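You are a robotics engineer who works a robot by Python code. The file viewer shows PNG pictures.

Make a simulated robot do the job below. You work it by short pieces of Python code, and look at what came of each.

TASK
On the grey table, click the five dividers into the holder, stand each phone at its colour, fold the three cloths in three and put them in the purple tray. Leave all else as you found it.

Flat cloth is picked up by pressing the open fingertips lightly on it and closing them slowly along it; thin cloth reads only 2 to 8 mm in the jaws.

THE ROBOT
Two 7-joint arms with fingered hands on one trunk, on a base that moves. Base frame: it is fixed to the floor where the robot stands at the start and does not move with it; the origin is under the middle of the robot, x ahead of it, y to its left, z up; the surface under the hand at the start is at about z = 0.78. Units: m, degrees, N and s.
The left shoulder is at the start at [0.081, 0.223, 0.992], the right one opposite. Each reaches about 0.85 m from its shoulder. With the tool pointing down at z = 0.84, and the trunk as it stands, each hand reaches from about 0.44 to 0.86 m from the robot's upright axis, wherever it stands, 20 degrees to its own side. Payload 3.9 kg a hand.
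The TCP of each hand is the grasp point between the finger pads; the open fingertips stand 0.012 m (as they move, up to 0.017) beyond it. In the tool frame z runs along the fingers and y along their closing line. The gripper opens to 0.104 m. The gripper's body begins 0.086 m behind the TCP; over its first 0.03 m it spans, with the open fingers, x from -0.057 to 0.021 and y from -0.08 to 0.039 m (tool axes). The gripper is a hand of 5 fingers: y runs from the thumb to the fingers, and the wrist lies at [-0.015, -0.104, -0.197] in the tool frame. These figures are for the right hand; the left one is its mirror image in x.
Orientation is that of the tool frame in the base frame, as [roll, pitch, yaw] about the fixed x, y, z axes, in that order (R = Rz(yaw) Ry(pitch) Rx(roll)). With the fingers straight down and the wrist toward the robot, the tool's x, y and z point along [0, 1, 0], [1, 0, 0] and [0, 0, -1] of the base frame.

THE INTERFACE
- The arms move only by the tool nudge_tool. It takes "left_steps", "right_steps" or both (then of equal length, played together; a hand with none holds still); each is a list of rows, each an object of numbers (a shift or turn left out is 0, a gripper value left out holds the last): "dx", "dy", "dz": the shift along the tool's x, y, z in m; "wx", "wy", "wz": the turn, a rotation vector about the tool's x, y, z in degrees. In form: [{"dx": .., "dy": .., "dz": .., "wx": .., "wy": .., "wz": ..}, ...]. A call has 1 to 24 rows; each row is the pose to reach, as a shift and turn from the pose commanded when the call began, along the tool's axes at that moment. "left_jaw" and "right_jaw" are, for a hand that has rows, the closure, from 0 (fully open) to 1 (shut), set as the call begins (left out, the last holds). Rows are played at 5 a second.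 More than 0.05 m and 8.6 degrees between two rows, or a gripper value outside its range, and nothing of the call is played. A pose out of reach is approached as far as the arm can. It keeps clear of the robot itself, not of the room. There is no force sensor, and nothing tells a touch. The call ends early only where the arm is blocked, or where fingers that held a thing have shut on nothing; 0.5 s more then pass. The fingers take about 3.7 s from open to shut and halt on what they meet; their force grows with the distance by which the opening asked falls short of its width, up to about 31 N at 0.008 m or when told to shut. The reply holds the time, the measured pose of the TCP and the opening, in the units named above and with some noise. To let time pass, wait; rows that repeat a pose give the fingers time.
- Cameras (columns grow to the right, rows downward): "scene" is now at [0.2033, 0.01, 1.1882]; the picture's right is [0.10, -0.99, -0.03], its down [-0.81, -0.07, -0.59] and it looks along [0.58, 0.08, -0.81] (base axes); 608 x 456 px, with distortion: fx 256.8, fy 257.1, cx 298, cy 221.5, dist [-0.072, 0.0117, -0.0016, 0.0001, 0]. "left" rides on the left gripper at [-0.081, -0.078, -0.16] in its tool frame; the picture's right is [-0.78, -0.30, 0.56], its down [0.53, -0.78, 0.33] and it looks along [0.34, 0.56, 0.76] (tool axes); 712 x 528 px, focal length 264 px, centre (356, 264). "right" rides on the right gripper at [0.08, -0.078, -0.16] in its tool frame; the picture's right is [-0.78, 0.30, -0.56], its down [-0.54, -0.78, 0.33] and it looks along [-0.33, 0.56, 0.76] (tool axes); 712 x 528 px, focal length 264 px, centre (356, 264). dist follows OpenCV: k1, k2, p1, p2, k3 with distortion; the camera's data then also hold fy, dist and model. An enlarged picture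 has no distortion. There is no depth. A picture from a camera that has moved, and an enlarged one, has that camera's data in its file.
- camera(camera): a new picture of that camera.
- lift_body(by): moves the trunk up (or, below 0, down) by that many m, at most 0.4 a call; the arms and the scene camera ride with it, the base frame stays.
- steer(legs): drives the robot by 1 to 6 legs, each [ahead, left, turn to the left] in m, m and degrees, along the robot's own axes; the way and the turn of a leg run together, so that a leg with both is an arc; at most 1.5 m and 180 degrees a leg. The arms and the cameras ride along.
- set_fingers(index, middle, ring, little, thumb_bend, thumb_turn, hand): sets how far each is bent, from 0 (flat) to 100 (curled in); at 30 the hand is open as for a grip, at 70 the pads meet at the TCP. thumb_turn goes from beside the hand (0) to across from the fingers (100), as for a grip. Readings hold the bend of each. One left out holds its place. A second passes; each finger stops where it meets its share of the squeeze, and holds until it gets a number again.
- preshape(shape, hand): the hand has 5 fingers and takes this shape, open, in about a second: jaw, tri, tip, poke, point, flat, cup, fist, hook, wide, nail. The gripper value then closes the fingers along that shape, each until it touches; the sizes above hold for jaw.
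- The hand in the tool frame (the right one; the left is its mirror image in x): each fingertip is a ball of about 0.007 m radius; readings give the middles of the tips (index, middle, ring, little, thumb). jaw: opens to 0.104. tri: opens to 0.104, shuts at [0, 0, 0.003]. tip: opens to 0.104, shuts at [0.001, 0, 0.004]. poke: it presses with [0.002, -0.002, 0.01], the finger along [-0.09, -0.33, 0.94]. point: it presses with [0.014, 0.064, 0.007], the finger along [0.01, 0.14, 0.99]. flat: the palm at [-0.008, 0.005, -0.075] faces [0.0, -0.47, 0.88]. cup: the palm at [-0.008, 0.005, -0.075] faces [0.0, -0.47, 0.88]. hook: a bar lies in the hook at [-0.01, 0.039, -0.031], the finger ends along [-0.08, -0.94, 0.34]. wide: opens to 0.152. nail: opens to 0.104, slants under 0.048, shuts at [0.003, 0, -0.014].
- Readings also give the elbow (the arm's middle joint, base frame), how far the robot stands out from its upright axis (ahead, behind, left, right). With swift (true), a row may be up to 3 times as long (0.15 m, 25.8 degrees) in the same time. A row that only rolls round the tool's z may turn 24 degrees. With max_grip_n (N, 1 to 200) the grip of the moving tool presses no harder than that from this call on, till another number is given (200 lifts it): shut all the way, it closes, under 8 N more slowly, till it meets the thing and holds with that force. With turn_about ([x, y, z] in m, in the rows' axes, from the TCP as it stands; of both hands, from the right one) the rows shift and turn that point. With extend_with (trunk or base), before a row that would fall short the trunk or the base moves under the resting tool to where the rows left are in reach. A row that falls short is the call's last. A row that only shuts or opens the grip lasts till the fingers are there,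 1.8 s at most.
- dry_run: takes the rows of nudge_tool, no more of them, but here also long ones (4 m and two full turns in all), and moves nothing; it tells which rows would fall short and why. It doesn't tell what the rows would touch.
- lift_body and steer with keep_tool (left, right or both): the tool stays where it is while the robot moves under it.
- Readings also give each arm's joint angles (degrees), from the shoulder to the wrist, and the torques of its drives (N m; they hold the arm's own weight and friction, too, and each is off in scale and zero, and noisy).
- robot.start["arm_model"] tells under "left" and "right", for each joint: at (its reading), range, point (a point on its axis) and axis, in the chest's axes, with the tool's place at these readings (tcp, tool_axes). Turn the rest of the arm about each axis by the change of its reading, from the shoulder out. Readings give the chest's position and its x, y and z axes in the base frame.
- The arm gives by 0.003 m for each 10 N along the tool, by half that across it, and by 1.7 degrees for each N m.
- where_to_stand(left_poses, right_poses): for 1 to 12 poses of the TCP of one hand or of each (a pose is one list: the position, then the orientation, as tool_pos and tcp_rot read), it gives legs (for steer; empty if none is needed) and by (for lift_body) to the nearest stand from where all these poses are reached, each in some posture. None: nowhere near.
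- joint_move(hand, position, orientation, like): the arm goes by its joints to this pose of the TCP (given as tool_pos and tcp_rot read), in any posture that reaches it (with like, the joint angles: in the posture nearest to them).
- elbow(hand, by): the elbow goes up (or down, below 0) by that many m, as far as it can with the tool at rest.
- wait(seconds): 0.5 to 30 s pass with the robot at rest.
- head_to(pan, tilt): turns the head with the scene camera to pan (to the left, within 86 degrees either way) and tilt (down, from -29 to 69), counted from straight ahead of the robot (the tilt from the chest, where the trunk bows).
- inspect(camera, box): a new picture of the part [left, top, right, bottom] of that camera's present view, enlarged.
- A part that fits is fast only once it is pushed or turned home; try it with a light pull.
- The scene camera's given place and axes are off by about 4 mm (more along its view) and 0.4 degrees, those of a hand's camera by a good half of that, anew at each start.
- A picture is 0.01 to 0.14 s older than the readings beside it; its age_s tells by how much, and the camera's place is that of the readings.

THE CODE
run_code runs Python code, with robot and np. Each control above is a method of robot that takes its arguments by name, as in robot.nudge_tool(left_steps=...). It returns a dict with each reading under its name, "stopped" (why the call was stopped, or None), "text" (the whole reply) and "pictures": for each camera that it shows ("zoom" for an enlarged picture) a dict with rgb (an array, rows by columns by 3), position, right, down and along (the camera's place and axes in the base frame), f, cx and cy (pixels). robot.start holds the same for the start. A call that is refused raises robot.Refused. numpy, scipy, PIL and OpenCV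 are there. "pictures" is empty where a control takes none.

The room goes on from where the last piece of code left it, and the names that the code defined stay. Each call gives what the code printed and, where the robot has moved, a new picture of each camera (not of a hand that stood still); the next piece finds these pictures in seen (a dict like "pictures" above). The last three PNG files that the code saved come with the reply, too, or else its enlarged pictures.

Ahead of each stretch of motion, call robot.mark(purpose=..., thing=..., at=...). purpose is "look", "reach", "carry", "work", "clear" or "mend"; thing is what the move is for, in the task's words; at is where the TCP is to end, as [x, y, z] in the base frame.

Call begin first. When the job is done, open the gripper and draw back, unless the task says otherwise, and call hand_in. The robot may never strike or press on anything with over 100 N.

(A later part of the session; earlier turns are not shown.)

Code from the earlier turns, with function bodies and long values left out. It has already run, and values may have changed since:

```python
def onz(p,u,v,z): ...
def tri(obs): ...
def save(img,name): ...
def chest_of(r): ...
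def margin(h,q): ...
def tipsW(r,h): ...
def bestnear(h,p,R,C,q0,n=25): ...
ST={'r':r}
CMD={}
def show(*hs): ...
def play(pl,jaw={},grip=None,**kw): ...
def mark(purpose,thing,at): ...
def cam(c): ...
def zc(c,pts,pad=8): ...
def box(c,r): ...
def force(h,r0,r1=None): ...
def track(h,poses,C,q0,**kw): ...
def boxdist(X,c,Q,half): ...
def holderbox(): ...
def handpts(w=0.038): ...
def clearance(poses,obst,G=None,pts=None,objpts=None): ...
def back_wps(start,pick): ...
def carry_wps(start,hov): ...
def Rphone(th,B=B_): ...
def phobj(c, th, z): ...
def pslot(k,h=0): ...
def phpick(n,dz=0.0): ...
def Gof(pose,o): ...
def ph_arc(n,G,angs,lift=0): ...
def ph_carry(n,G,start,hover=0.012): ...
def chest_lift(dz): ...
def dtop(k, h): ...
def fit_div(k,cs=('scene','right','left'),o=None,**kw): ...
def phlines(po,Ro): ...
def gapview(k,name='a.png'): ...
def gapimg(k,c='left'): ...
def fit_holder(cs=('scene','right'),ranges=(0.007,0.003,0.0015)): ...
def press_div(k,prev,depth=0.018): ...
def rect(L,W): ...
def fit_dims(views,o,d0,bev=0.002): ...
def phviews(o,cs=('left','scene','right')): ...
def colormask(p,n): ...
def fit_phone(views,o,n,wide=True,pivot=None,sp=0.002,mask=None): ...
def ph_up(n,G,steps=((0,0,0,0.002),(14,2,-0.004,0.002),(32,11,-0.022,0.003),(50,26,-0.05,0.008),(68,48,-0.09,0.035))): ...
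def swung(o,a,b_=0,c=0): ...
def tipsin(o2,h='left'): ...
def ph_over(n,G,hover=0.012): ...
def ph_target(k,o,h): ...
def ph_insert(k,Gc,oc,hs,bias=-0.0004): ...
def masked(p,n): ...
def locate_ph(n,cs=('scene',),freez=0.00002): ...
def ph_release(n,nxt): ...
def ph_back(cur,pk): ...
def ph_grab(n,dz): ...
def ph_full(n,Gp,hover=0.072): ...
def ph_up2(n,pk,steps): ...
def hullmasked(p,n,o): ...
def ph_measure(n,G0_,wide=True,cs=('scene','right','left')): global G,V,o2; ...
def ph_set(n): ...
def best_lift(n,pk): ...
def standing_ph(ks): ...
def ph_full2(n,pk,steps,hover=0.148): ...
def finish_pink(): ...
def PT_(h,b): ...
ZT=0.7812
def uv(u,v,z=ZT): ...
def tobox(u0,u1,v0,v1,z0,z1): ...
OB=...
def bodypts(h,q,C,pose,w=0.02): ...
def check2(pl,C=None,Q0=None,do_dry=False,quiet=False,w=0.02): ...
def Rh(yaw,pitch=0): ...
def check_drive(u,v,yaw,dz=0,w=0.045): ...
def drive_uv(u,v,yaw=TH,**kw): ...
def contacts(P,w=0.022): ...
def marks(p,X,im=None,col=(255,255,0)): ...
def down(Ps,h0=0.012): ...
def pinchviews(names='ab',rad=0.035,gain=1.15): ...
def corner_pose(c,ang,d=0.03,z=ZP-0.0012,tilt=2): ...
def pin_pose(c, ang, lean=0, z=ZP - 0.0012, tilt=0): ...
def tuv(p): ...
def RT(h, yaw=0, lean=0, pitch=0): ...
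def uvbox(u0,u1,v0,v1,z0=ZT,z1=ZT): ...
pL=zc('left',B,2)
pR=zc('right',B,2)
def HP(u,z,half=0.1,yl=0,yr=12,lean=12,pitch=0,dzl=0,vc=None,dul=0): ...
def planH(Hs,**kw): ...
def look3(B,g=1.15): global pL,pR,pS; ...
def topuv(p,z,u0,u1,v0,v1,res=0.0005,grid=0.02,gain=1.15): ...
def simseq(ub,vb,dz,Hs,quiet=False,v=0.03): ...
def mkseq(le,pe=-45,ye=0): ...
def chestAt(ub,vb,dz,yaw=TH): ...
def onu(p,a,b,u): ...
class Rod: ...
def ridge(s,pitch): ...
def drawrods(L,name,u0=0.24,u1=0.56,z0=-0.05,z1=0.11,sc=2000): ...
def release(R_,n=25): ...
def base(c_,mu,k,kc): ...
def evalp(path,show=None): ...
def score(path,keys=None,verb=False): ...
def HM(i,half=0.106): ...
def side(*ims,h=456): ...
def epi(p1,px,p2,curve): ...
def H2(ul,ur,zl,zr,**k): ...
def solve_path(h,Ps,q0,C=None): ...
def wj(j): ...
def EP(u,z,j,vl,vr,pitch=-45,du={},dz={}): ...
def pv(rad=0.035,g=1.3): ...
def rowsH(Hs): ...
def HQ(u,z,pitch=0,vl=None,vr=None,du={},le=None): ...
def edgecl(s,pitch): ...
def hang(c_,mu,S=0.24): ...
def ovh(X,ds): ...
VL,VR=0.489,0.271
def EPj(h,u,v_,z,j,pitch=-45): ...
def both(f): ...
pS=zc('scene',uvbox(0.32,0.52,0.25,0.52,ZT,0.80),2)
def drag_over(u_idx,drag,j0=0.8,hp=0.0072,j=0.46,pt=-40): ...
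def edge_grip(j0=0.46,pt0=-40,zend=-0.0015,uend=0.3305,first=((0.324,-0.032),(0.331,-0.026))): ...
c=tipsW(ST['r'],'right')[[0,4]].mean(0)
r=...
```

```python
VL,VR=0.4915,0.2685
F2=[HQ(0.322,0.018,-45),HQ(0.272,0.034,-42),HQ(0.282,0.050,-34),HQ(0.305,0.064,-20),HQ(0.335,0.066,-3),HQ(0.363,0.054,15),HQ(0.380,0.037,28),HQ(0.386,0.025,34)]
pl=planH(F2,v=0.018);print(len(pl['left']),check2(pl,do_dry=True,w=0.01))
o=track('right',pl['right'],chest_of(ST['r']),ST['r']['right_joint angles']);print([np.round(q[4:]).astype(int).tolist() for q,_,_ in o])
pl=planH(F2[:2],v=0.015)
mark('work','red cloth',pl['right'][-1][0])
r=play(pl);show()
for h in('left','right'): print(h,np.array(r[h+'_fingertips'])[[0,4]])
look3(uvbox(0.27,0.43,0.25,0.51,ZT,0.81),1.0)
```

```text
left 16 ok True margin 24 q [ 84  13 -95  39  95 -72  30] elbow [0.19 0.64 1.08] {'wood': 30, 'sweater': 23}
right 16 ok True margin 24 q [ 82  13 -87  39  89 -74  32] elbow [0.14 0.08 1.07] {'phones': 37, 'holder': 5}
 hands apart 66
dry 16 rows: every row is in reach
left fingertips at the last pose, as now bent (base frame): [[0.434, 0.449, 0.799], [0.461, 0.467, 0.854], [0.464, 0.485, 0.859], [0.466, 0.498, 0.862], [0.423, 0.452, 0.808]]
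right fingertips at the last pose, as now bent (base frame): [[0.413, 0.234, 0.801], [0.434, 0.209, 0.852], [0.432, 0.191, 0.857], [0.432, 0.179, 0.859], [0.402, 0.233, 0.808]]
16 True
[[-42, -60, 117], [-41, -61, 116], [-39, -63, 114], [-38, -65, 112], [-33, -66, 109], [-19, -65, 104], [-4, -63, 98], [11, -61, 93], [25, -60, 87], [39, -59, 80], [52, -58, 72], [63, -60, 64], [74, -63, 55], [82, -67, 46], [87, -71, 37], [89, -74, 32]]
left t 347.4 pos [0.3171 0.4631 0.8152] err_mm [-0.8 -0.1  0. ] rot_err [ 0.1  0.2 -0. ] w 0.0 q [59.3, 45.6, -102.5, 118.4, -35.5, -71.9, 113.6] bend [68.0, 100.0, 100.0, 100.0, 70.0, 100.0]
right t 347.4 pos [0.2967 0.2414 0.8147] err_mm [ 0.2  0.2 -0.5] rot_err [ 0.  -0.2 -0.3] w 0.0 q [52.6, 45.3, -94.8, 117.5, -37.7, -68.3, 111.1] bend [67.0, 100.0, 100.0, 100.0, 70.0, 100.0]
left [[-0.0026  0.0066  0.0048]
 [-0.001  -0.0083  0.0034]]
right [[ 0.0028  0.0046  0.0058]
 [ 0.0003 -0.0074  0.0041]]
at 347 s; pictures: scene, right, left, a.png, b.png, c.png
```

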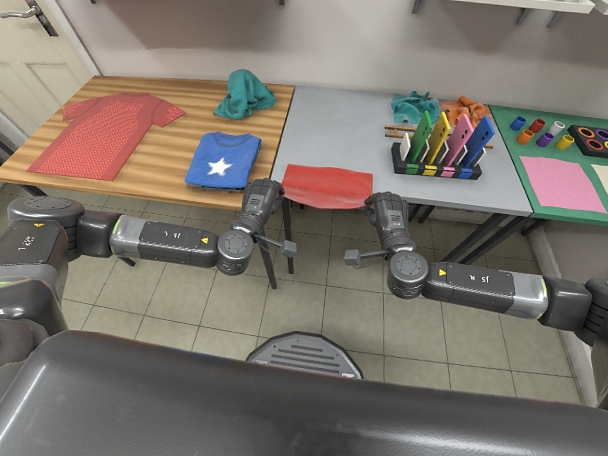

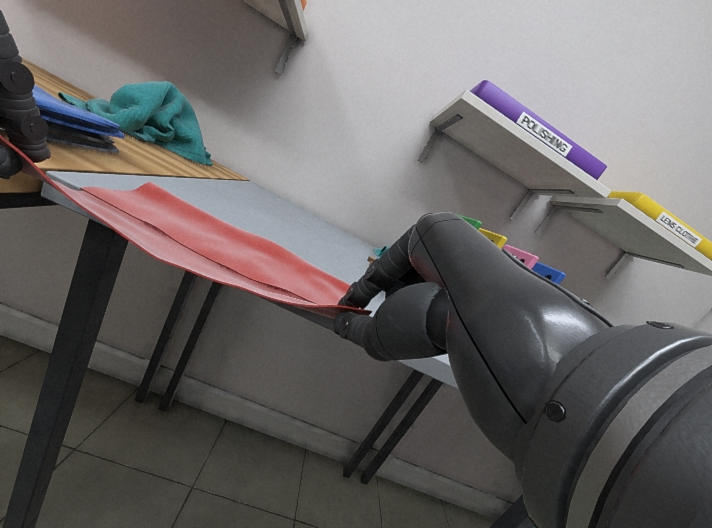

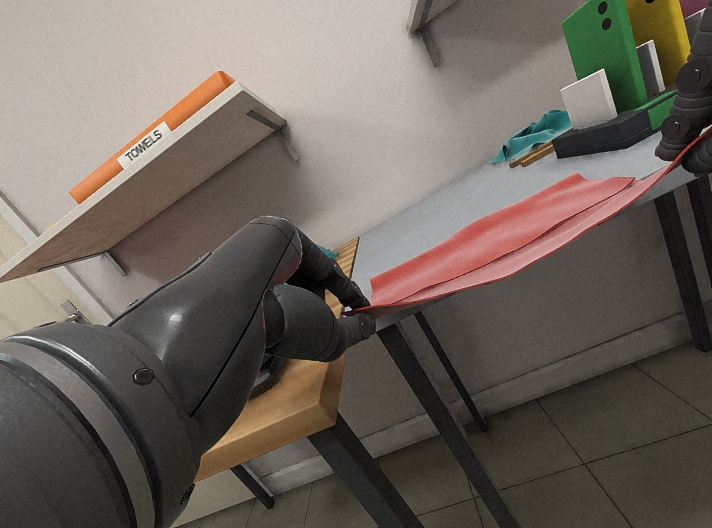

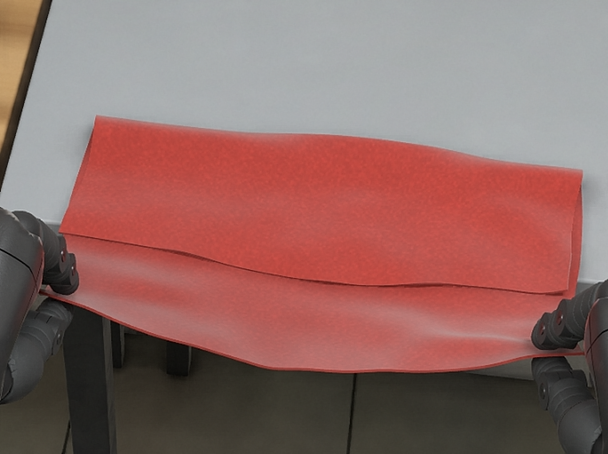

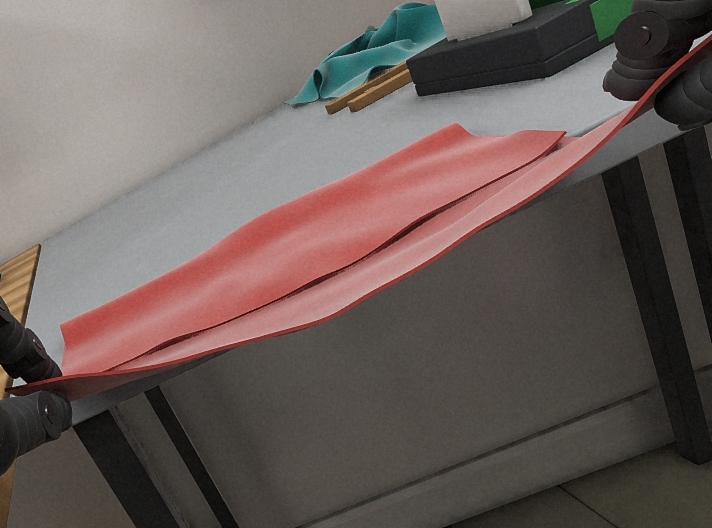

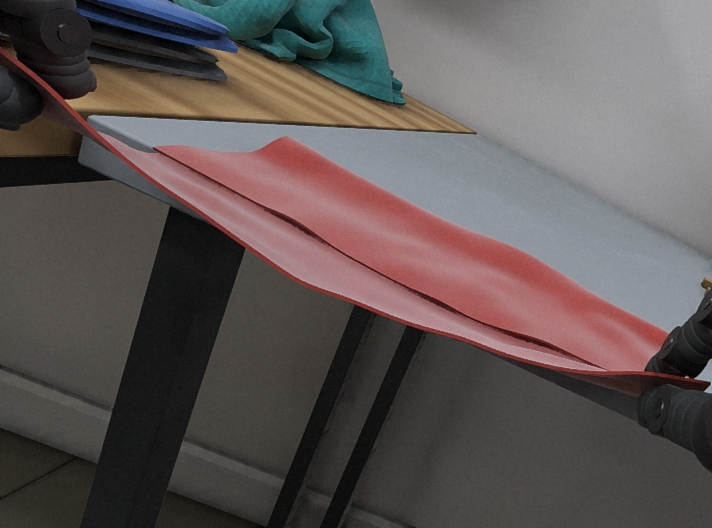

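```python
for n,o in dict(TL=[(pS,59,232),(pR,154,148)],TR=[(pS,567,293),(pL,566,132)],CL=[(pS,96,116),(pL,61,324),(pR,286,137)],CR=[(pS,582,170),(pL,457,123)]).items():
    X,e=tri(o);print(n,tuv(X)-[0,0,ZT],e)
print([np.round(tuv(onz(pS,*px,ZT+0.005)),3) for px in((200,255),(300,278),(400,286))],[np.round(tuv(onz(pS,*px,ZT+0.013)),3) for px in((250,133),(350,136),(480,157))])
```

```text
TL [0.3368 0.5032 0.0012] [0.0003, 0.0003]
TR [0.3272 0.258  0.0078] [0.0003, 0.0003]
CL [0.4059 0.4962 0.0109] [0.0008, 0.0008, 0.0012]
CR [0.4033 0.2488 0.0089] [0.0022, 0.0022]
[array([0.328, 0.432, 0.786]), array([0.321, 0.383, 0.786]), array([0.323, 0.336, 0.786])] [array([0.404, 0.417, 0.794]), array([0.409, 0.367, 0.794]), array([0.403, 0.301, 0.794])]
at 347 s; pictures: none, as the robot has not moved
```

```python
le2={'left':13,'right':3}
F2=[HQ(0.270,0.040,-39,du={'left':-0.006}),HQ(0.282,0.054,-32,du={'left':-0.004}),HQ(0.304,0.065,-20),HQ(0.333,0.066,-3,le={'left':11,'right':8}),HQ(0.361,0.055,15,le=le2),HQ(0.378,0.039,27,le=le2),HQ(0.384,0.027,32,le=le2)]
pl=planH(F2,v=0.018);ok=check2(pl,do_dry=True,w=0.01);print(ok)
if ok:
    mark('work','red cloth',pl['right'][-1][0])
    r=play(pl);show()
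    for h in('left','right'): print(h,[tuv(x)-[0,0,ZT] for x in tipsW(r,h)[[0,4]]])
    look3(uvbox(0.31,0.42,0.25,0.51,ZT,0.81),1.0)
```

```text
left 12 ok True margin 22 q [ 84  17 -95  46  95 -69  35] elbow [0.19 0.66 1.09] {'wood': 31, 'sweater': 21}
right 12 ok True margin 24 q [ 83  11 -89  42  83 -76  33] elbow [0.14 0.09 1.08] {'holder': 18}
 hands apart 50
dry 12 rows: every row is in reach
left fingertips at the last pose, as now bent (base frame): [[0.431, 0.449, 0.801], [0.457, 0.471, 0.856], [0.459, 0.489, 0.861], [0.461, 0.502, 0.863], [0.42, 0.452, 0.81]]
right fingertips at the last pose, as now bent (base frame): [[0.411, 0.233, 0.802], [0.436, 0.217, 0.86], [0.436, 0.199, 0.865], [0.435, 0.187, 0.87], [0.4, 0.231, 0.81]]
True
left t 350.3 pos [0.4285 0.4523 0.8085] err_mm [-0.8 -0.1  0.3] rot_err [-0.2 -0.1 -0.1] w 0.0 q [83.5, 19.1, -91.6, 49.7, 92.0, -69.4, 36.5] bend [68.0, 100.0, 100.0, 100.0, 70.0, 100.0]
right t 350.3 pos [0.409  0.2308 0.8089] err_mm [1.  0.3 0.7] rot_err [-0.1 -0.3 -0.1] w 0.0 q [82.2, 12.8, -86.2, 45.3, 79.9, -76.9, 34.6] bend [67.0, 100.0, 100.0, 100.0, 70.0, 100.0]
left [array([0.3866, 0.4876, 0.0204]), array([0.3746, 0.4896, 0.0301])]
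right [array([0.386 , 0.272 , 0.0205]), array([0.3766, 0.2695, 0.0281])]
at 351 s; pictures: scene, right, left, a.png, b.png, c.png
```

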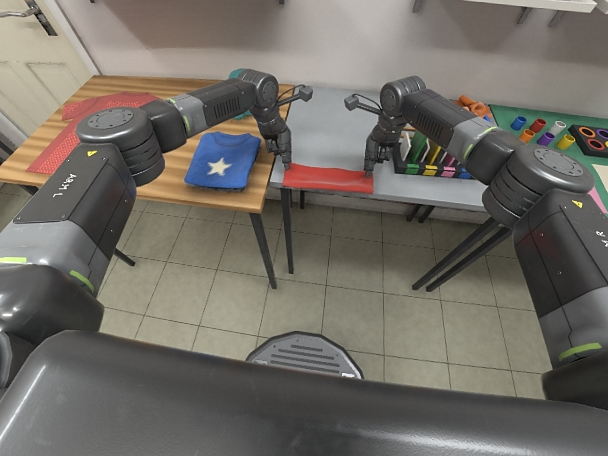

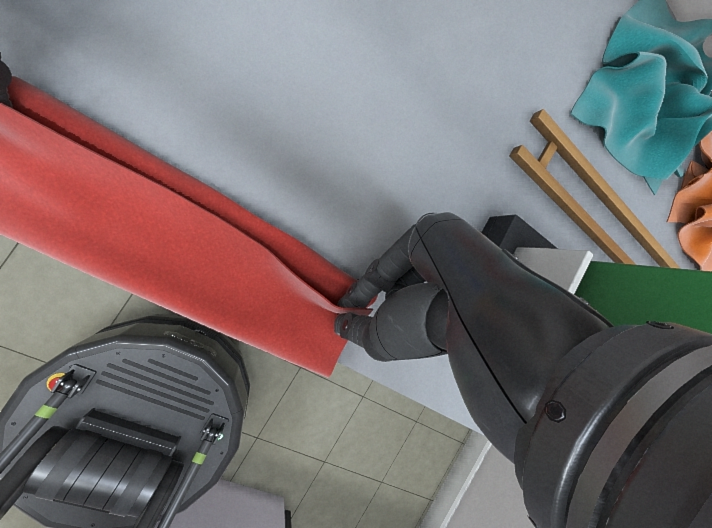

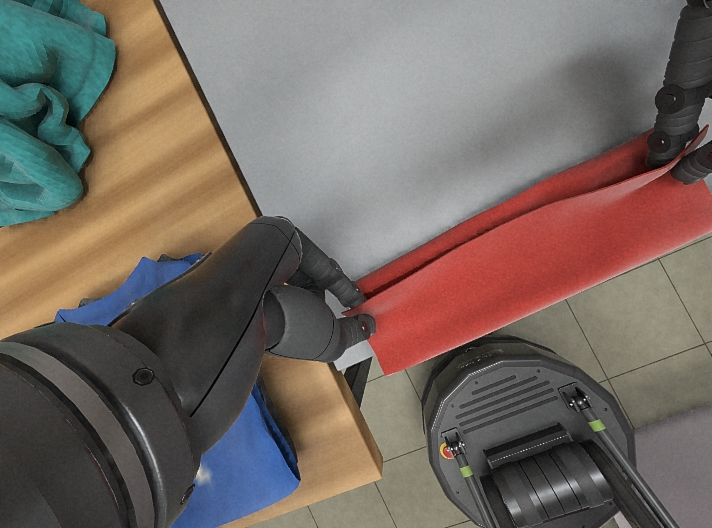

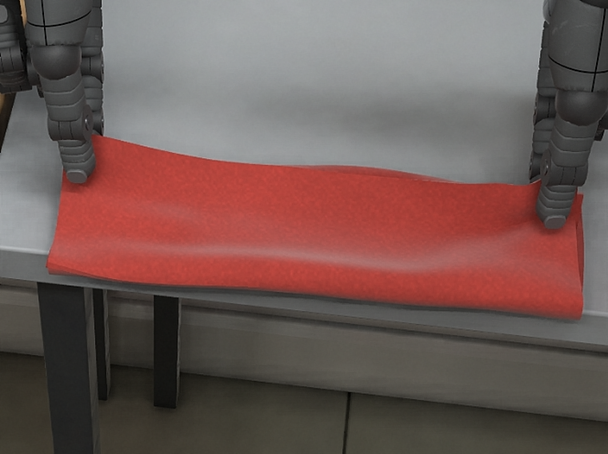

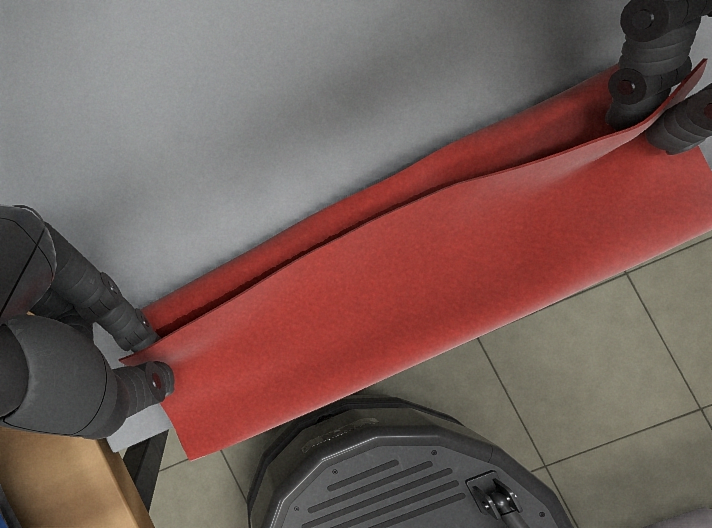

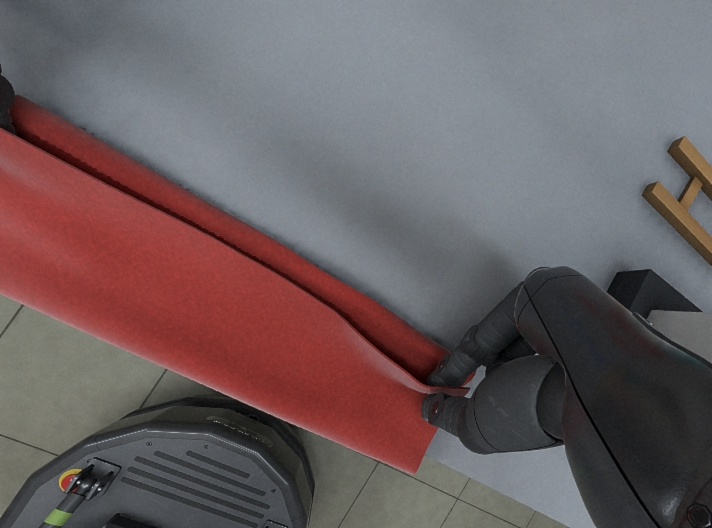

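```python
save(np.vstack([topuv(p,ZT+0.010,0.30,0.43,0.23,0.53,0.0004) for p in(pL,pR)]),'a.png')
for n,o in dict(NL=[(pS,48,268),(pL,190,459)],NR=[(pS,582,317),(pR,417,473)]).items():
    X,e=tri(o);print(n,tuv(X)-[0,0,ZT],e)
cL=np.array([(135,355),(190,320),(280,270),(370,220),(460,181),(540,160),(620,132)])
for px in((150,147),(220,161),(320,168),(420,178),(500,184)): x,e=epi(pS,px,pL,cL);print(x-[0,0,ZT],e)
```

```text
NL [0.3283 0.499  0.0066] [0.0, 0.0]
NR [0.3332 0.2493 0.0076] [0.0016, 0.0016]
[0.3931 0.4597 0.0262] 0.0004
[0.3945 0.4255 0.0201] 0.0002
[0.3972 0.3777 0.0192] 0.0004
[0.3935 0.3299 0.0233] 0.0002
[0.3872 0.2937 0.031 ] 0.0
at 351 s; pictures: a.png
```

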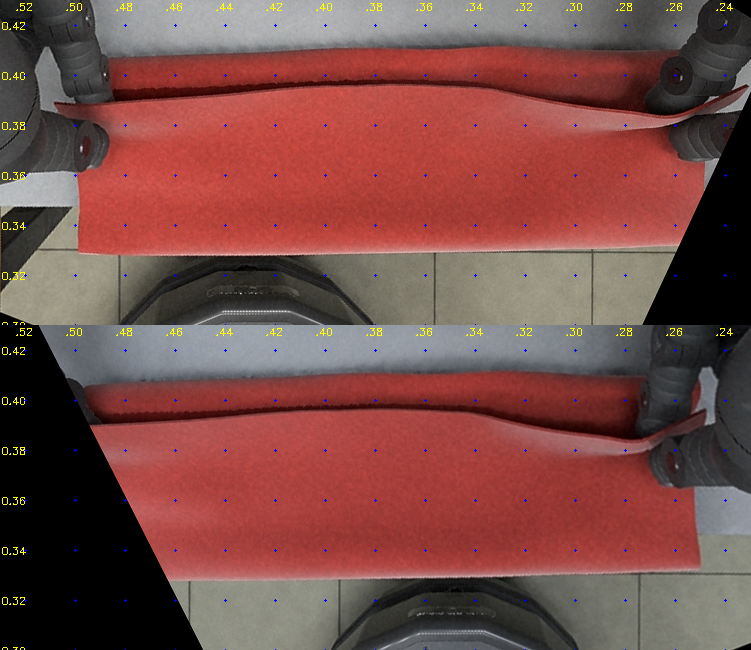

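```python
r0=ST['r']
du=lambda a,b:{'left':a,'right':b}
k=dict(le=le2)
Hs=[HQ(0.386,0.022,32,**k),HQ(0.387,0.0175,32,**k),HQ(0.387,0.0175,32,du=du(-0.004,-0.005),**k),HQ(0.387,0.0175,32,du=du(-0.008,-0.011),**k),HQ(0.387,0.0175,32,du=du(-0.010,-0.014),**k)]
pl=rowsH(Hs);print(check2(pl,w=0.01))
mark('work','red cloth',pl['right'][-1][0])
r=play(pl);show();print(force('left',r0),force('right',r0))
pL=cam('left');pR=cam('right')
save(np.vstack([topuv(p,ZT+0.008,0.30,0.43,0.23,0.53,0.0004) for p in(pL,pR)]),'a.png')
```

```text
left 5 ok True margin 40 q [ 82  19 -92  50  92 -69  37] elbow [0.19 0.67 1.08] {'wood': 22, 'sweater': 15}
right 5 ok True margin 34 q [ 81  14 -87  48  80 -76  36] elbow [0.14 0.08 1.07] {'holder': 18}
 hands apart 50
True
left t 352.5 pos [0.4226 0.4534 0.7983] err_mm [ 0.2  0.3 -0.4] rot_err [-0.1 -0.1 -0.1] w 0.0 q [82.4, 20.0, -91.6, 51.4, 91.1, -68.5, 37.6] bend [68.0, 100.0, 100.0, 100.0, 70.0, 100.0]
right t 352.5 pos [0.3979 0.2317 0.7996] err_mm [0.9 0.2 0.9] rot_err [-0.2 -0.5 -0.2] w 0.0 q [81.0, 15.1, -86.3, 50.3, 78.6, -76.3, 37.7] bend [67.0, 100.0, 100.0, 100.0, 70.0, 100.0]
[-0.6 -0.4 -0.2] [-0.8  0.1 -0.6]
at 353 s; pictures: scene, right, left, a.png
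```

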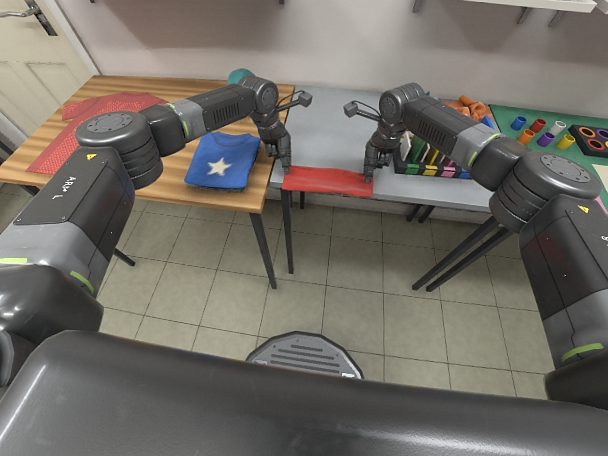

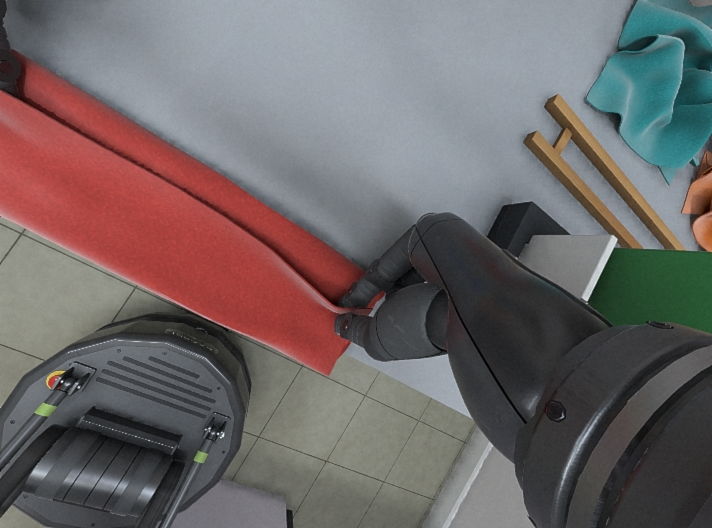

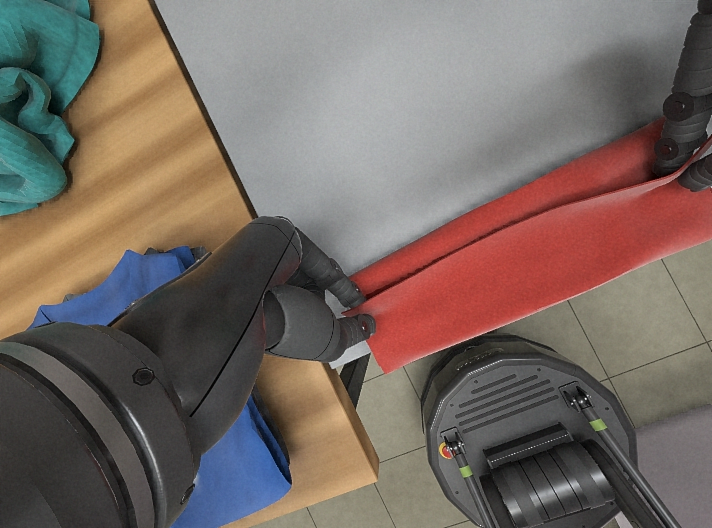

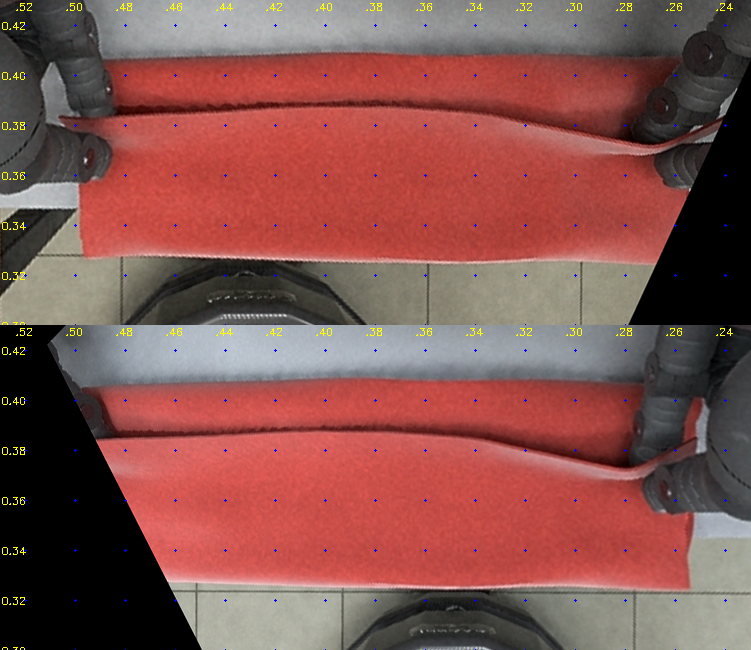

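```python
Hs=[HQ(0.380,0.023,32,du=du(0.002,-0.002),**k),HQ(0.387,0.025,32,**k),HQ(0.392,0.024,32,**k),HQ(0.394,0.019,32,**k),HQ(0.394,0.0142,32,**k)]
pl=rowsH(Hs);print(check2(pl,w=0.01))
mark('mend','red cloth',pl['right'][-1][0])
r=play(pl);show();print(force('left',r0),force('right',r0))
for h in('left','right'): print(h,[tuv(x)-[0,0,ZT] for x in tipsW(r,h)[[0,4]]])
pL=cam('left');pR=cam('right')
save(np.vstack([topuv(p,ZT+0.008,0.30,0.43,0.23,0.53,0.0004) for p in(pL,pR)]),'a.png')
```

```text
left 5 ok True margin 38 q [ 82  15 -91  40  93 -69  31] elbow [0.19 0.65 1.07] {'wood': 18, 'sweater': 13}
right 5 ok True margin 31 q [ 81   8 -85  35  80 -76  29] elbow [0.15 0.11 1.07] {'holder': 17}
 hands apart 50
True
left t 353.9 pos [0.4396 0.4513 0.7961] err_mm [ 0.3 -0.2  0.7] rot_err [-0.2 -0.1 -0.1] w 0.0 q [82.0, 15.7, -90.2, 42.2, 91.9, -69.2, 32.3] bend [68.0, 100.0, 100.0, 100.0, 70.0, 100.0]
right t 353.9 pos [0.4189 0.2298 0.7969] err_mm [1.  0.3 1.5] rot_err [-0.2 -0.5 -0.1] w 0.0 q [81.1, 9.5, -85.1, 38.1, 79.2, -75.7, 30.7] bend [67.0, 100.0, 100.0, 100.0, 70.0, 100.0]
[-0.2 -0.5 -2.6] [-0.4  0.2 -0.4]
left [array([0.3978, 0.4877, 0.008 ]), array([0.3845, 0.4889, 0.016 ])]
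right [array([0.3959, 0.272 , 0.0085]), array([0.3865, 0.2694, 0.0161])]
at 354 s; pictures: scene, right, left, a.png
```

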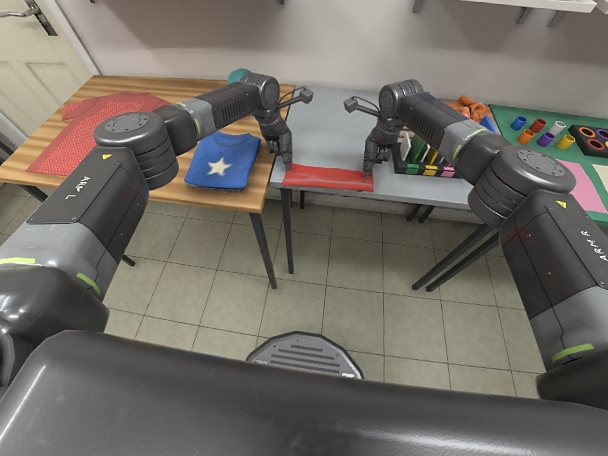

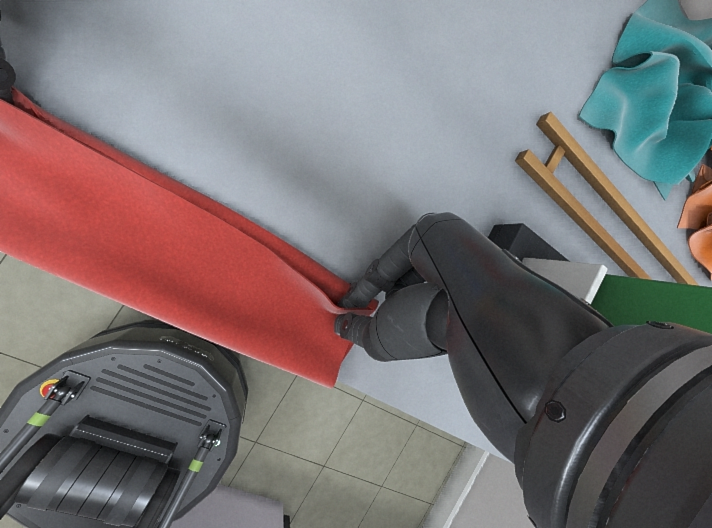

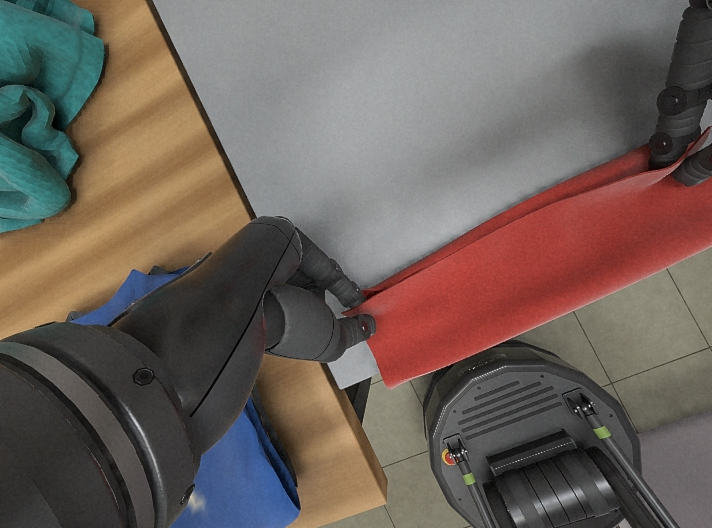

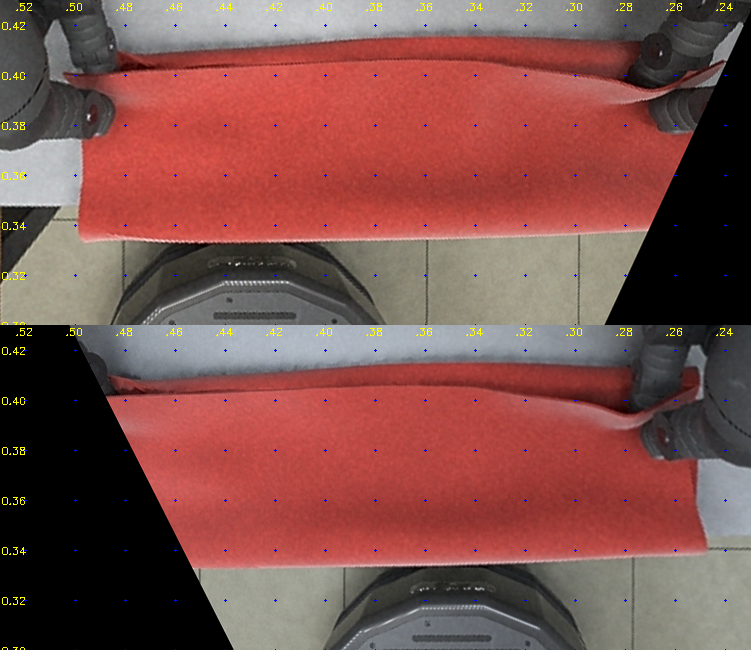

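```python
def HQz(u,z,pitch,dz,**kk):
    H=HQ(u,z,pitch,**kk);return {h:(H[h][0]+[0,0,dz.get(h,0)],H[h][1]) for h in H}
pl=rowsH([HQz(0.394,0.0142,32,{'right':-0.0009},du=du(-0.014*f,-0.018*f),**k) for f in(0.1,0.4,0.75,1)])
mark('work','red cloth',pl['right'][-1][0])
r=play(pl);show();print(force('left',r0),force('right',r0))
pL=cam('left');pR=cam('right')
save(np.vstack([topuv(p,ZT+0.008,0.30,0.43,0.23,0.53,0.0004) for p in(pL,pR)]),'a.png')
```

```text
left t 355.2 pos [0.4249 0.4531 0.7959] err_mm [-0.5  0.3  0.5] rot_err [-0.2 -0.1  0. ] w 0.0 q [82.9, 19.3, -93.4, 49.9, 92.9, -67.6, 36.7] bend [68.0, 100.0, 100.0, 100.0, 70.0, 100.0]
right t 355.2 pos [0.4012 0.2317 0.7958] err_mm [1.2 0.5 1.3] rot_err [-0.1 -0.6 -0.1] w 0.0 q [81.3, 14.2, -88.0, 48.2, 80.1, -75.1, 36.7] bend [68.0, 100.0, 100.0, 100.0, 70.0, 100.0]
[-0.2  0.2 -2.4] [-0.9  0.4 -4.2]
at 355 s; pictures: scene, right, left, a.png
```

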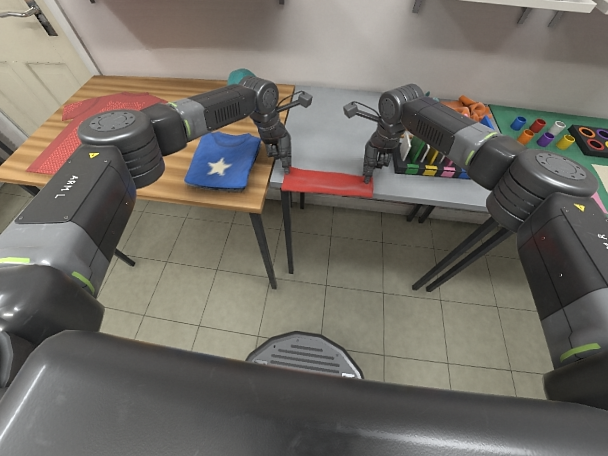

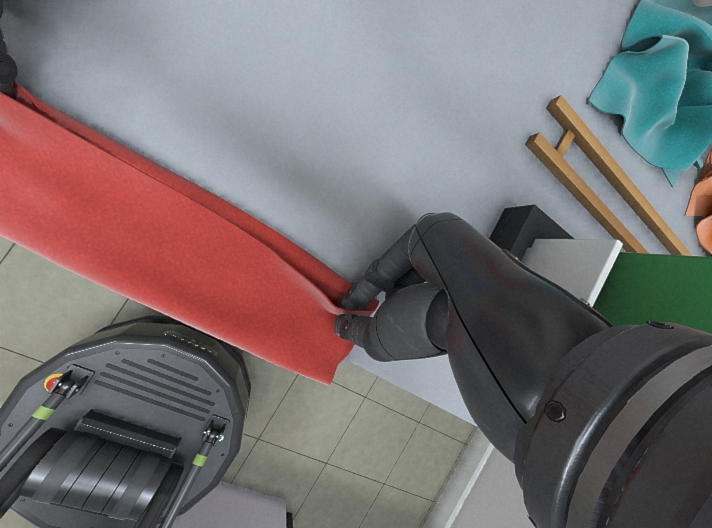

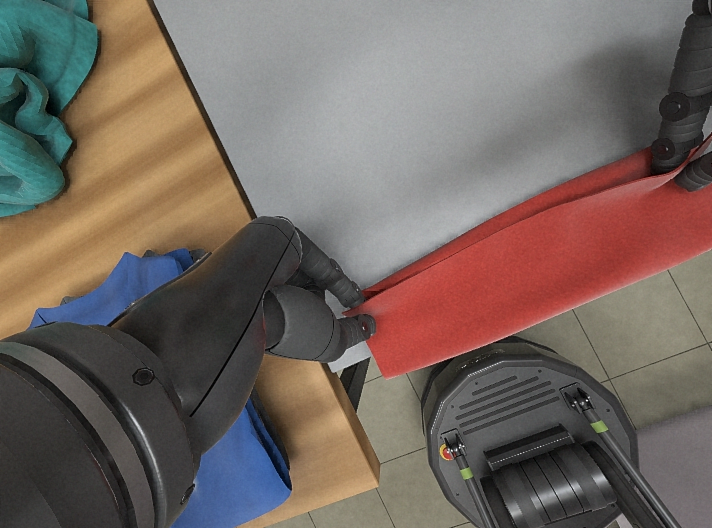

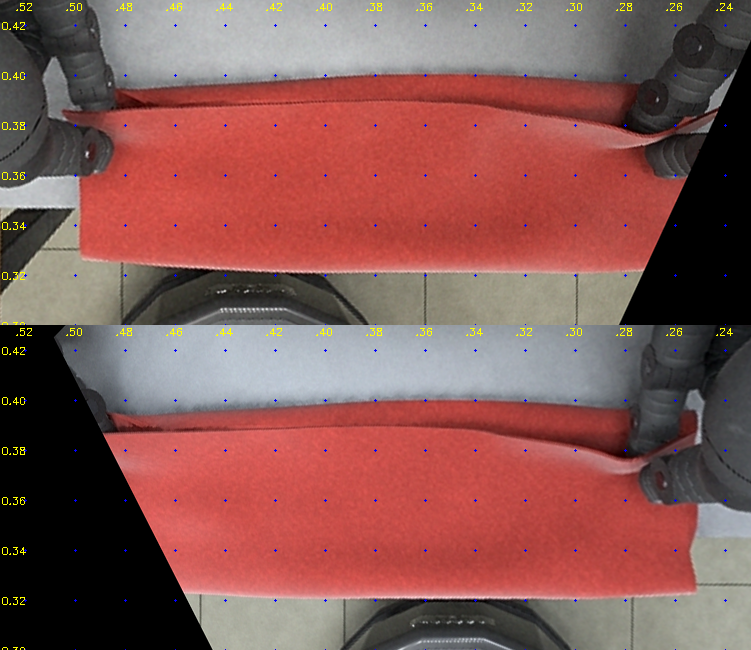

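```python
u0=du(-0.014,-0.018)
Hs=[HQ(0.394,0.019,32,du=u0,**k),HQ(0.395,0.023,32,du=u0,**k),HQ(0.398,0.025,32,du=u0,**k),HQ(0.406,0.028,31,du=u0,**k),HQ(0.416,0.036,27,du=u0,**k)]
pl=rowsH(Hs);old=dict(CMD);CMD.update(Hs[-1])
LE={'left':8,'right':16};V={'left':0.482,'right':0.270}
p2=planH([HQ(0.395,0.065,12,le={'left':11,'right':9}),HQ(0.335,0.075,-22),both(lambda h:EPj(h,0.285,V[h],0.012,0.7,-43))],v=0.03);CMD.update(old)
for h in pl: pl[h]+=p2[h]
ok=check2(pl,do_dry=True,w=0.015);print(ok)
mark('clear','red cloth',pl['right'][-1][0])
r=play(pl,jaw={'left':0.7,'right':0.7});show()
look3(uvbox(0.31,0.41,0.245,0.51,ZT-0.015,0.80),1.0)
```

```text
left 17 ok True margin 29 q [  66   40 -108  112  -32  -74  117] elbow [0.12 0.79 1.01] {'wood': 23, 'sweater': 16}
right 17 ok True margin 30 q [ 50  45 -89 111 -40 -57 114] elbow [-0.01 -0.07  0.97] {'holder': 18}
 hands apart 51
dry 17 rows: every row is in reach
left fingertips at the last pose, as now bent (base frame): [[0.352, 0.448, 0.812], [0.306, 0.471, 0.851], [0.302, 0.49, 0.854], [0.301, 0.503, 0.855], [0.341, 0.45, 0.803]]
right fingertips at the last pose, as now bent (base frame): [[0.332, 0.243, 0.812], [0.285, 0.219, 0.85], [0.281, 0.202, 0.85], [0.277, 0.189, 0.849], [0.323, 0.241, 0.804]]
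True
left t 359.1 pos [0.3452 0.4517 0.8123] err_mm [-0.3  0.3  0.5] rot_err [ 0.1 -0.2 -0. ] w 0.0306 q [63.7, 40.8, -105.7, 112.5, -33.1, -73.4, 115.3] bend [57.0, 93.0, 95.0, 96.0, 58.0, 100.0]
right t 359.1 pos [0.3247 0.2391 0.8119] err_mm [-0.4 -0.   0.2] rot_err [ 0.1 -0.5 -0.3] w 0.0341 q [48.5, 45.4, -87.3, 111.5, -41.1, -57.5, 114.3] bend [58.0, 93.0, 95.0, 96.0, 57.0, 100.0]
at 359 s; pictures: scene, right, left, a.png, b.png, c.png
```

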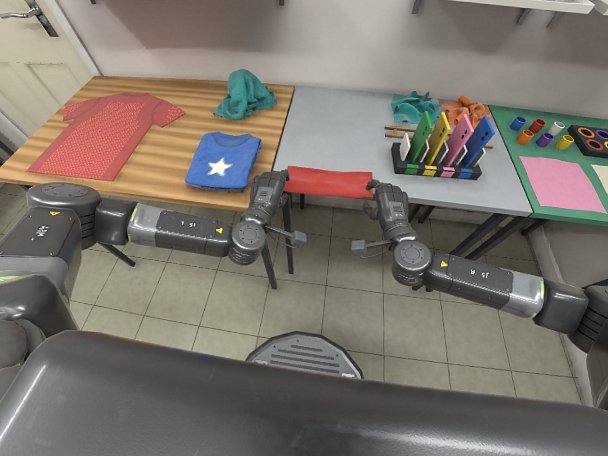

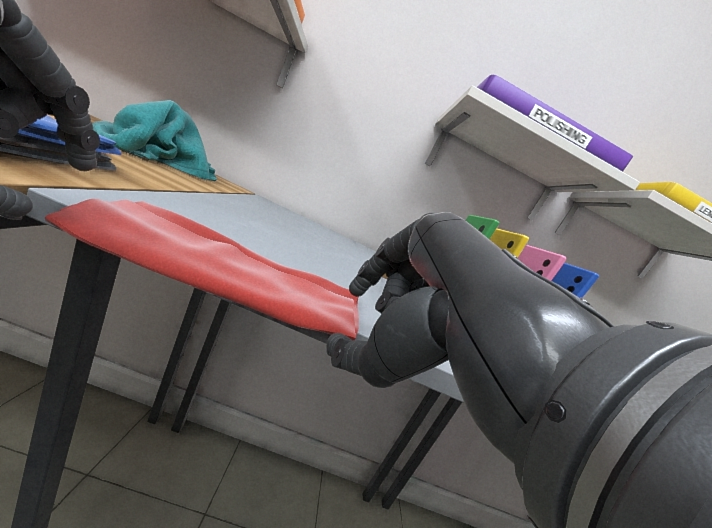

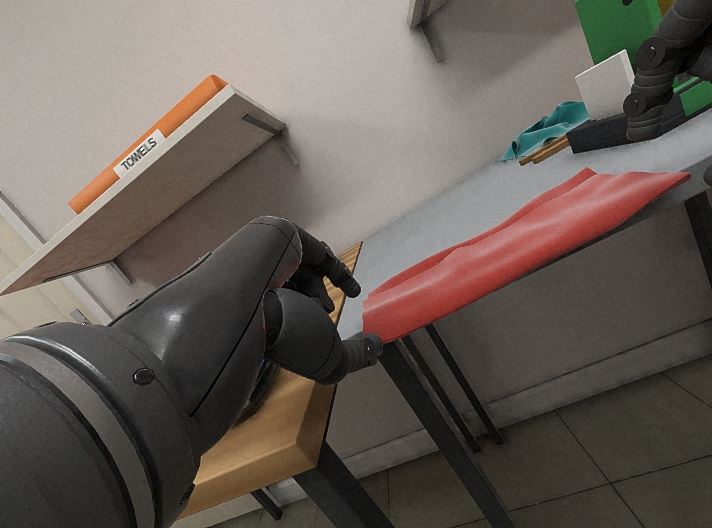

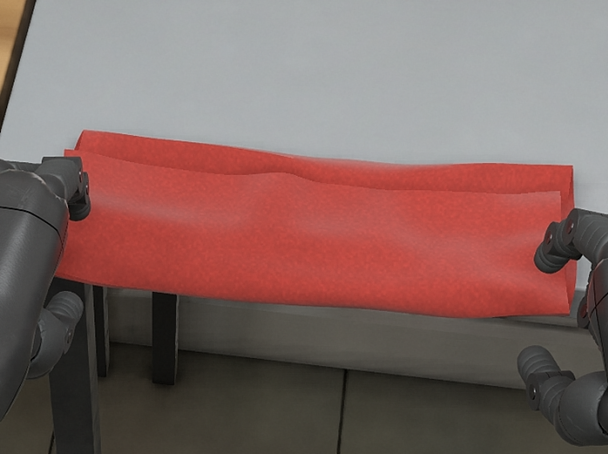

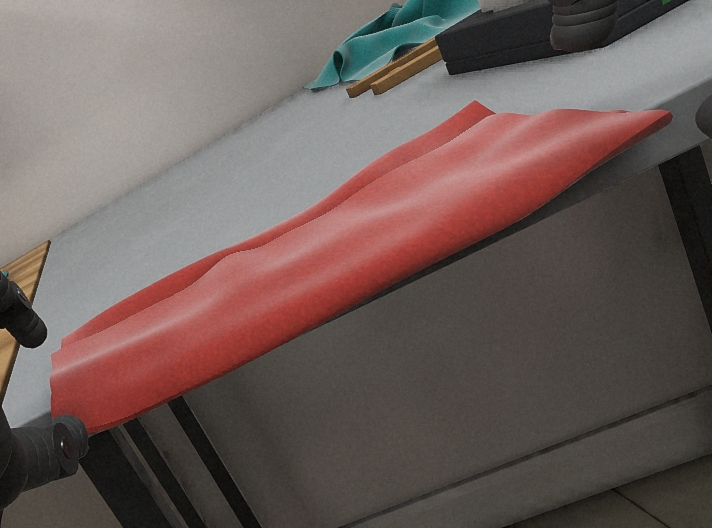

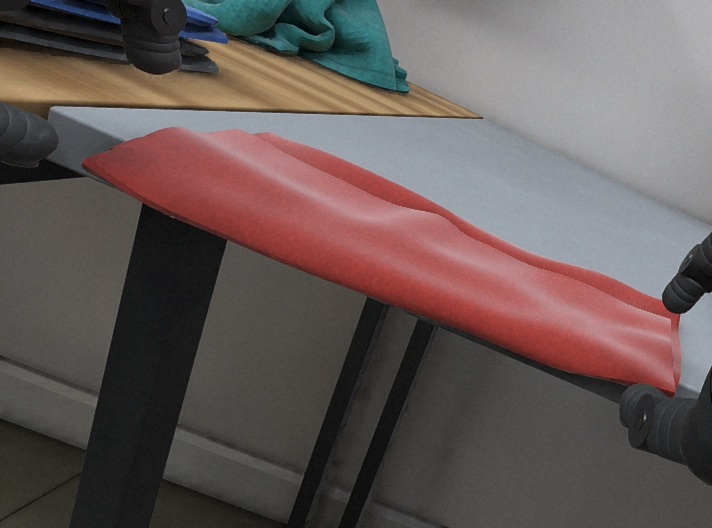

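```python
for n,o in dict(NL=[(pS,57,275),(pR,82,164)],NR=[(pS,570,313),(pL,672,116),(pR,675,391)],FL=[(pS,83,130),(pR,268,133)],FR=[(pS,573,166),(pL,475,100)],TR=[(pS,561,192),(pL,494,113),(pR,670,320)]).items():
    X,e=tri(o);print(n,tuv(X)-[0,0,ZT],e)
cR=np.array([(82,170),(145,205),(225,240),(370,298),(440,324),(560,372),(620,380),(675,392)])
for px in((90,284),(300,304),(480,318),(530,315)): x,e=epi(pS,px,pR,cR);print(x-[0,0,ZT],e)
ZF=1.151;VT=0.008
def HT(u,z,pitch,half=0.106,le=(6,6)): return {'left':(uv(u,VT+half,z),RT('left',0,le[0],pitch)),'right':(uv(u,VT-half,z),RT('right',0,le[1],pitch))}
for ub,dz in((0.10,0.135),(0.15,0.135),(0.15,0.08)):
    C=chestAt(ub,VT,dz);print(ub,dz,C[0])
    for u_,z_,pt in((0.60,1.29,-20),(0.82,1.27,-20),(0.80,1.20,-22),(0.775,1.168,-25),(0.71,1.168,-10)):
        H=HT(u_,z_,pt);q=bestnear('left',*H['left'],C,[115,35,-110,90,60,-50,80],10)
        if q is None: print('  ',u_,z_,None);continue
        X=bodypts('left',q,C,H['left'],0.01);d={k:round((boxdist(X[:,:3],*b_)-X[:,3]).min()*1e3) for k,b_ in OB.items()}
        print('  ',u_,z_,np.round(q).astype(int),round(margin('left',q)),{k:v for k,v in d.items() if v<30})
```

```text
NL [ 0.3191  0.494  -0.0051] [0.0008, 0.0008]
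NR [0.3246 0.2519 0.0017] [0.0005, 0.0012, 0.0007]
FL [0.4057 0.495  0.0052] [0.0003, 0.0003]
FR [0.4073 0.2522 0.0128] [0.0003, 0.0003]
TR [0.3939 0.2563 0.0069] [0.0012, 0.0012, 0.0009]
[ 0.3232  0.4785 -0.0132] 0.0
[ 0.3257  0.3764 -0.014 ] 0.0004
[ 0.3238  0.2917 -0.0075] 0.0002
[ 0.324   0.2699 -0.0015] 0.0004
0.1 0.135 [ 0.0877 -0.001   1.2763]
   0.6 1.29 [ 143   39 -116  118   69  -61   88] 26 {}
   0.82 1.27 [110  22 -93  64  65 -55  53] 45 {'wall': 12}
   0.8 1.2 [105  28 -95  77  51 -53  67] 51 {}
   0.775 1.168 [100  32 -94  88  39 -55  76] 53 {'shelf': 13, 'trayF': 20, 'trayL': 13}
   0.71 1.168 [ 110   34 -100   93   62  -61   71] 47 {'shelf': 22, 'trayF': -7, 'trayL': 11}
0.15 0.135 [ 0.1375 -0.0058  1.2763]
   0.6 1.29 [ 149   40 -117  127   72  -64   94] 17 {}
   0.82 1.27 [110  29 -89  80  59 -62  60] 52 {'wall': 12}
   0.8 1.2 [104  34 -93  92  47 -60  73] 52 {}
   0.775 1.168 [101  37 -95 101  37 -61  82] 43 {'shelf': 13, 'trayF': 20, 'trayL': 13}
   0.71 1.168 [111  38 -99 106  59 -66  78] 38 {'shelf': 22, 'trayF': -7, 'trayL': 11}
0.15 0.08 [ 0.1375 -0.0058  1.2213]
   0.6 1.29 [136  43 -93 120  75 -79  82] 24 {}
   0.82 1.27 [117  27 -92  74  67 -63  56] 50 {'wall': 12}
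   0.8 1.2 [113  32 -96  89  56 -60  69] 51 {}
   0.775 1.168 [ 112   36 -101   99   46  -60   81] 45 {'shelf': 13, 'trayF': 20, 'trayL': 13}
   0.71 1.168 [ 120   37 -102  103   69  -66   75] 41 {'shelf': 22, 'trayF': -7, 'trayL': 11}
at 359 s; pictures: none, as the robot has not moved
```

```python
V={'left':0.478,'right':0.269}
pl=planH([both(lambda h:EPj(h,0.297,V[h],-0.012,0.58,-45)),both(lambda h:EPj(h,0.309,V[h],-0.029,0.58,-45)),both(lambda h:EPj(h,0.332,V[h],-0.0285,0.58,-45))],v=0.017)
print(len(pl['left']),check2(pl,w=0.03))
mark('reach','red cloth',uv(0.335,0.269,ZT+0.006))
r=play(pl,jaw={'left':0.58,'right':0.58})
def edge_grip2(j0=0.58,zend=-0.002,uend=0.3305):
    seq=[(0.332,-0.022),(0.332,-0.015),(0.3315,-0.010),(0.331,-0.006),(uend,zend-0.002),(uend,zend-0.001),(uend,zend),(uend,zend),(uend,zend)]
    return rowsH([both(lambda h:EPj(h,u_,V[h],z_,min(0.97,j0+0.054*(i+1)),-45)) for i,(u_,z_) in enumerate(seq)])
r=play(edge_grip2(),jaw={'left':1,'right':1},grip=9);show()
for h in('left','right'): print(h,[tuv(x)-[0,0,ZT] for x in tipsW(r,h)[[0,4]]],np.array(r[h+'_fingertips'])[[0,4]])
pv(0.025,1.0)
```

```text
left 6 ok True margin 34 q [  62   35 -105   96  -37  -66  123] elbow [0.12 0.76 0.99] {'wood': 28, 'sweater': 30}
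right 6 ok True margin 35 q [ 49  39 -87  95 -47 -50 123] elbow [-0.   -0.04  0.95] {}
 hands apart 62
6 True
left t 363.1 pos [0.3798 0.4436 0.7901] err_mm [-0.  -0.5  1.7] rot_err [-0.2  0.   0.2] w 0.0 q [63.3, 36.5, -106.1, 102.1, -35.7, -69.5, 120.4] bend [66.0, 95.0, 97.0, 98.0, 70.0, 100.0]
right t 363.1 pos [0.3601 0.2346 0.7898] err_mm [ 0.4 -0.2  1.4] rot_err [ 0.1 -0.3 -0.3] w 0.0 q [48.2, 41.5, -86.2, 101.1, -45.9, -52.6, 119.7] bend [66.0, 93.0, 95.0, 96.0, 70.0, 100.0]
left [array([0.3431, 0.4764, 0.0107]), array([ 0.3304,  0.4773, -0.0011])] [[-0.001   0.0066  0.0043]
 [-0.0001 -0.0107  0.0035]]
right [array([0.3443, 0.2694, 0.0112]), array([ 0.332 ,  0.2689, -0.0011])] [[ 0.0002  0.0077  0.0043]
 [-0.0003 -0.0097  0.0041]]
at 363 s; pictures: scene, right, left, a.png, b.png
```

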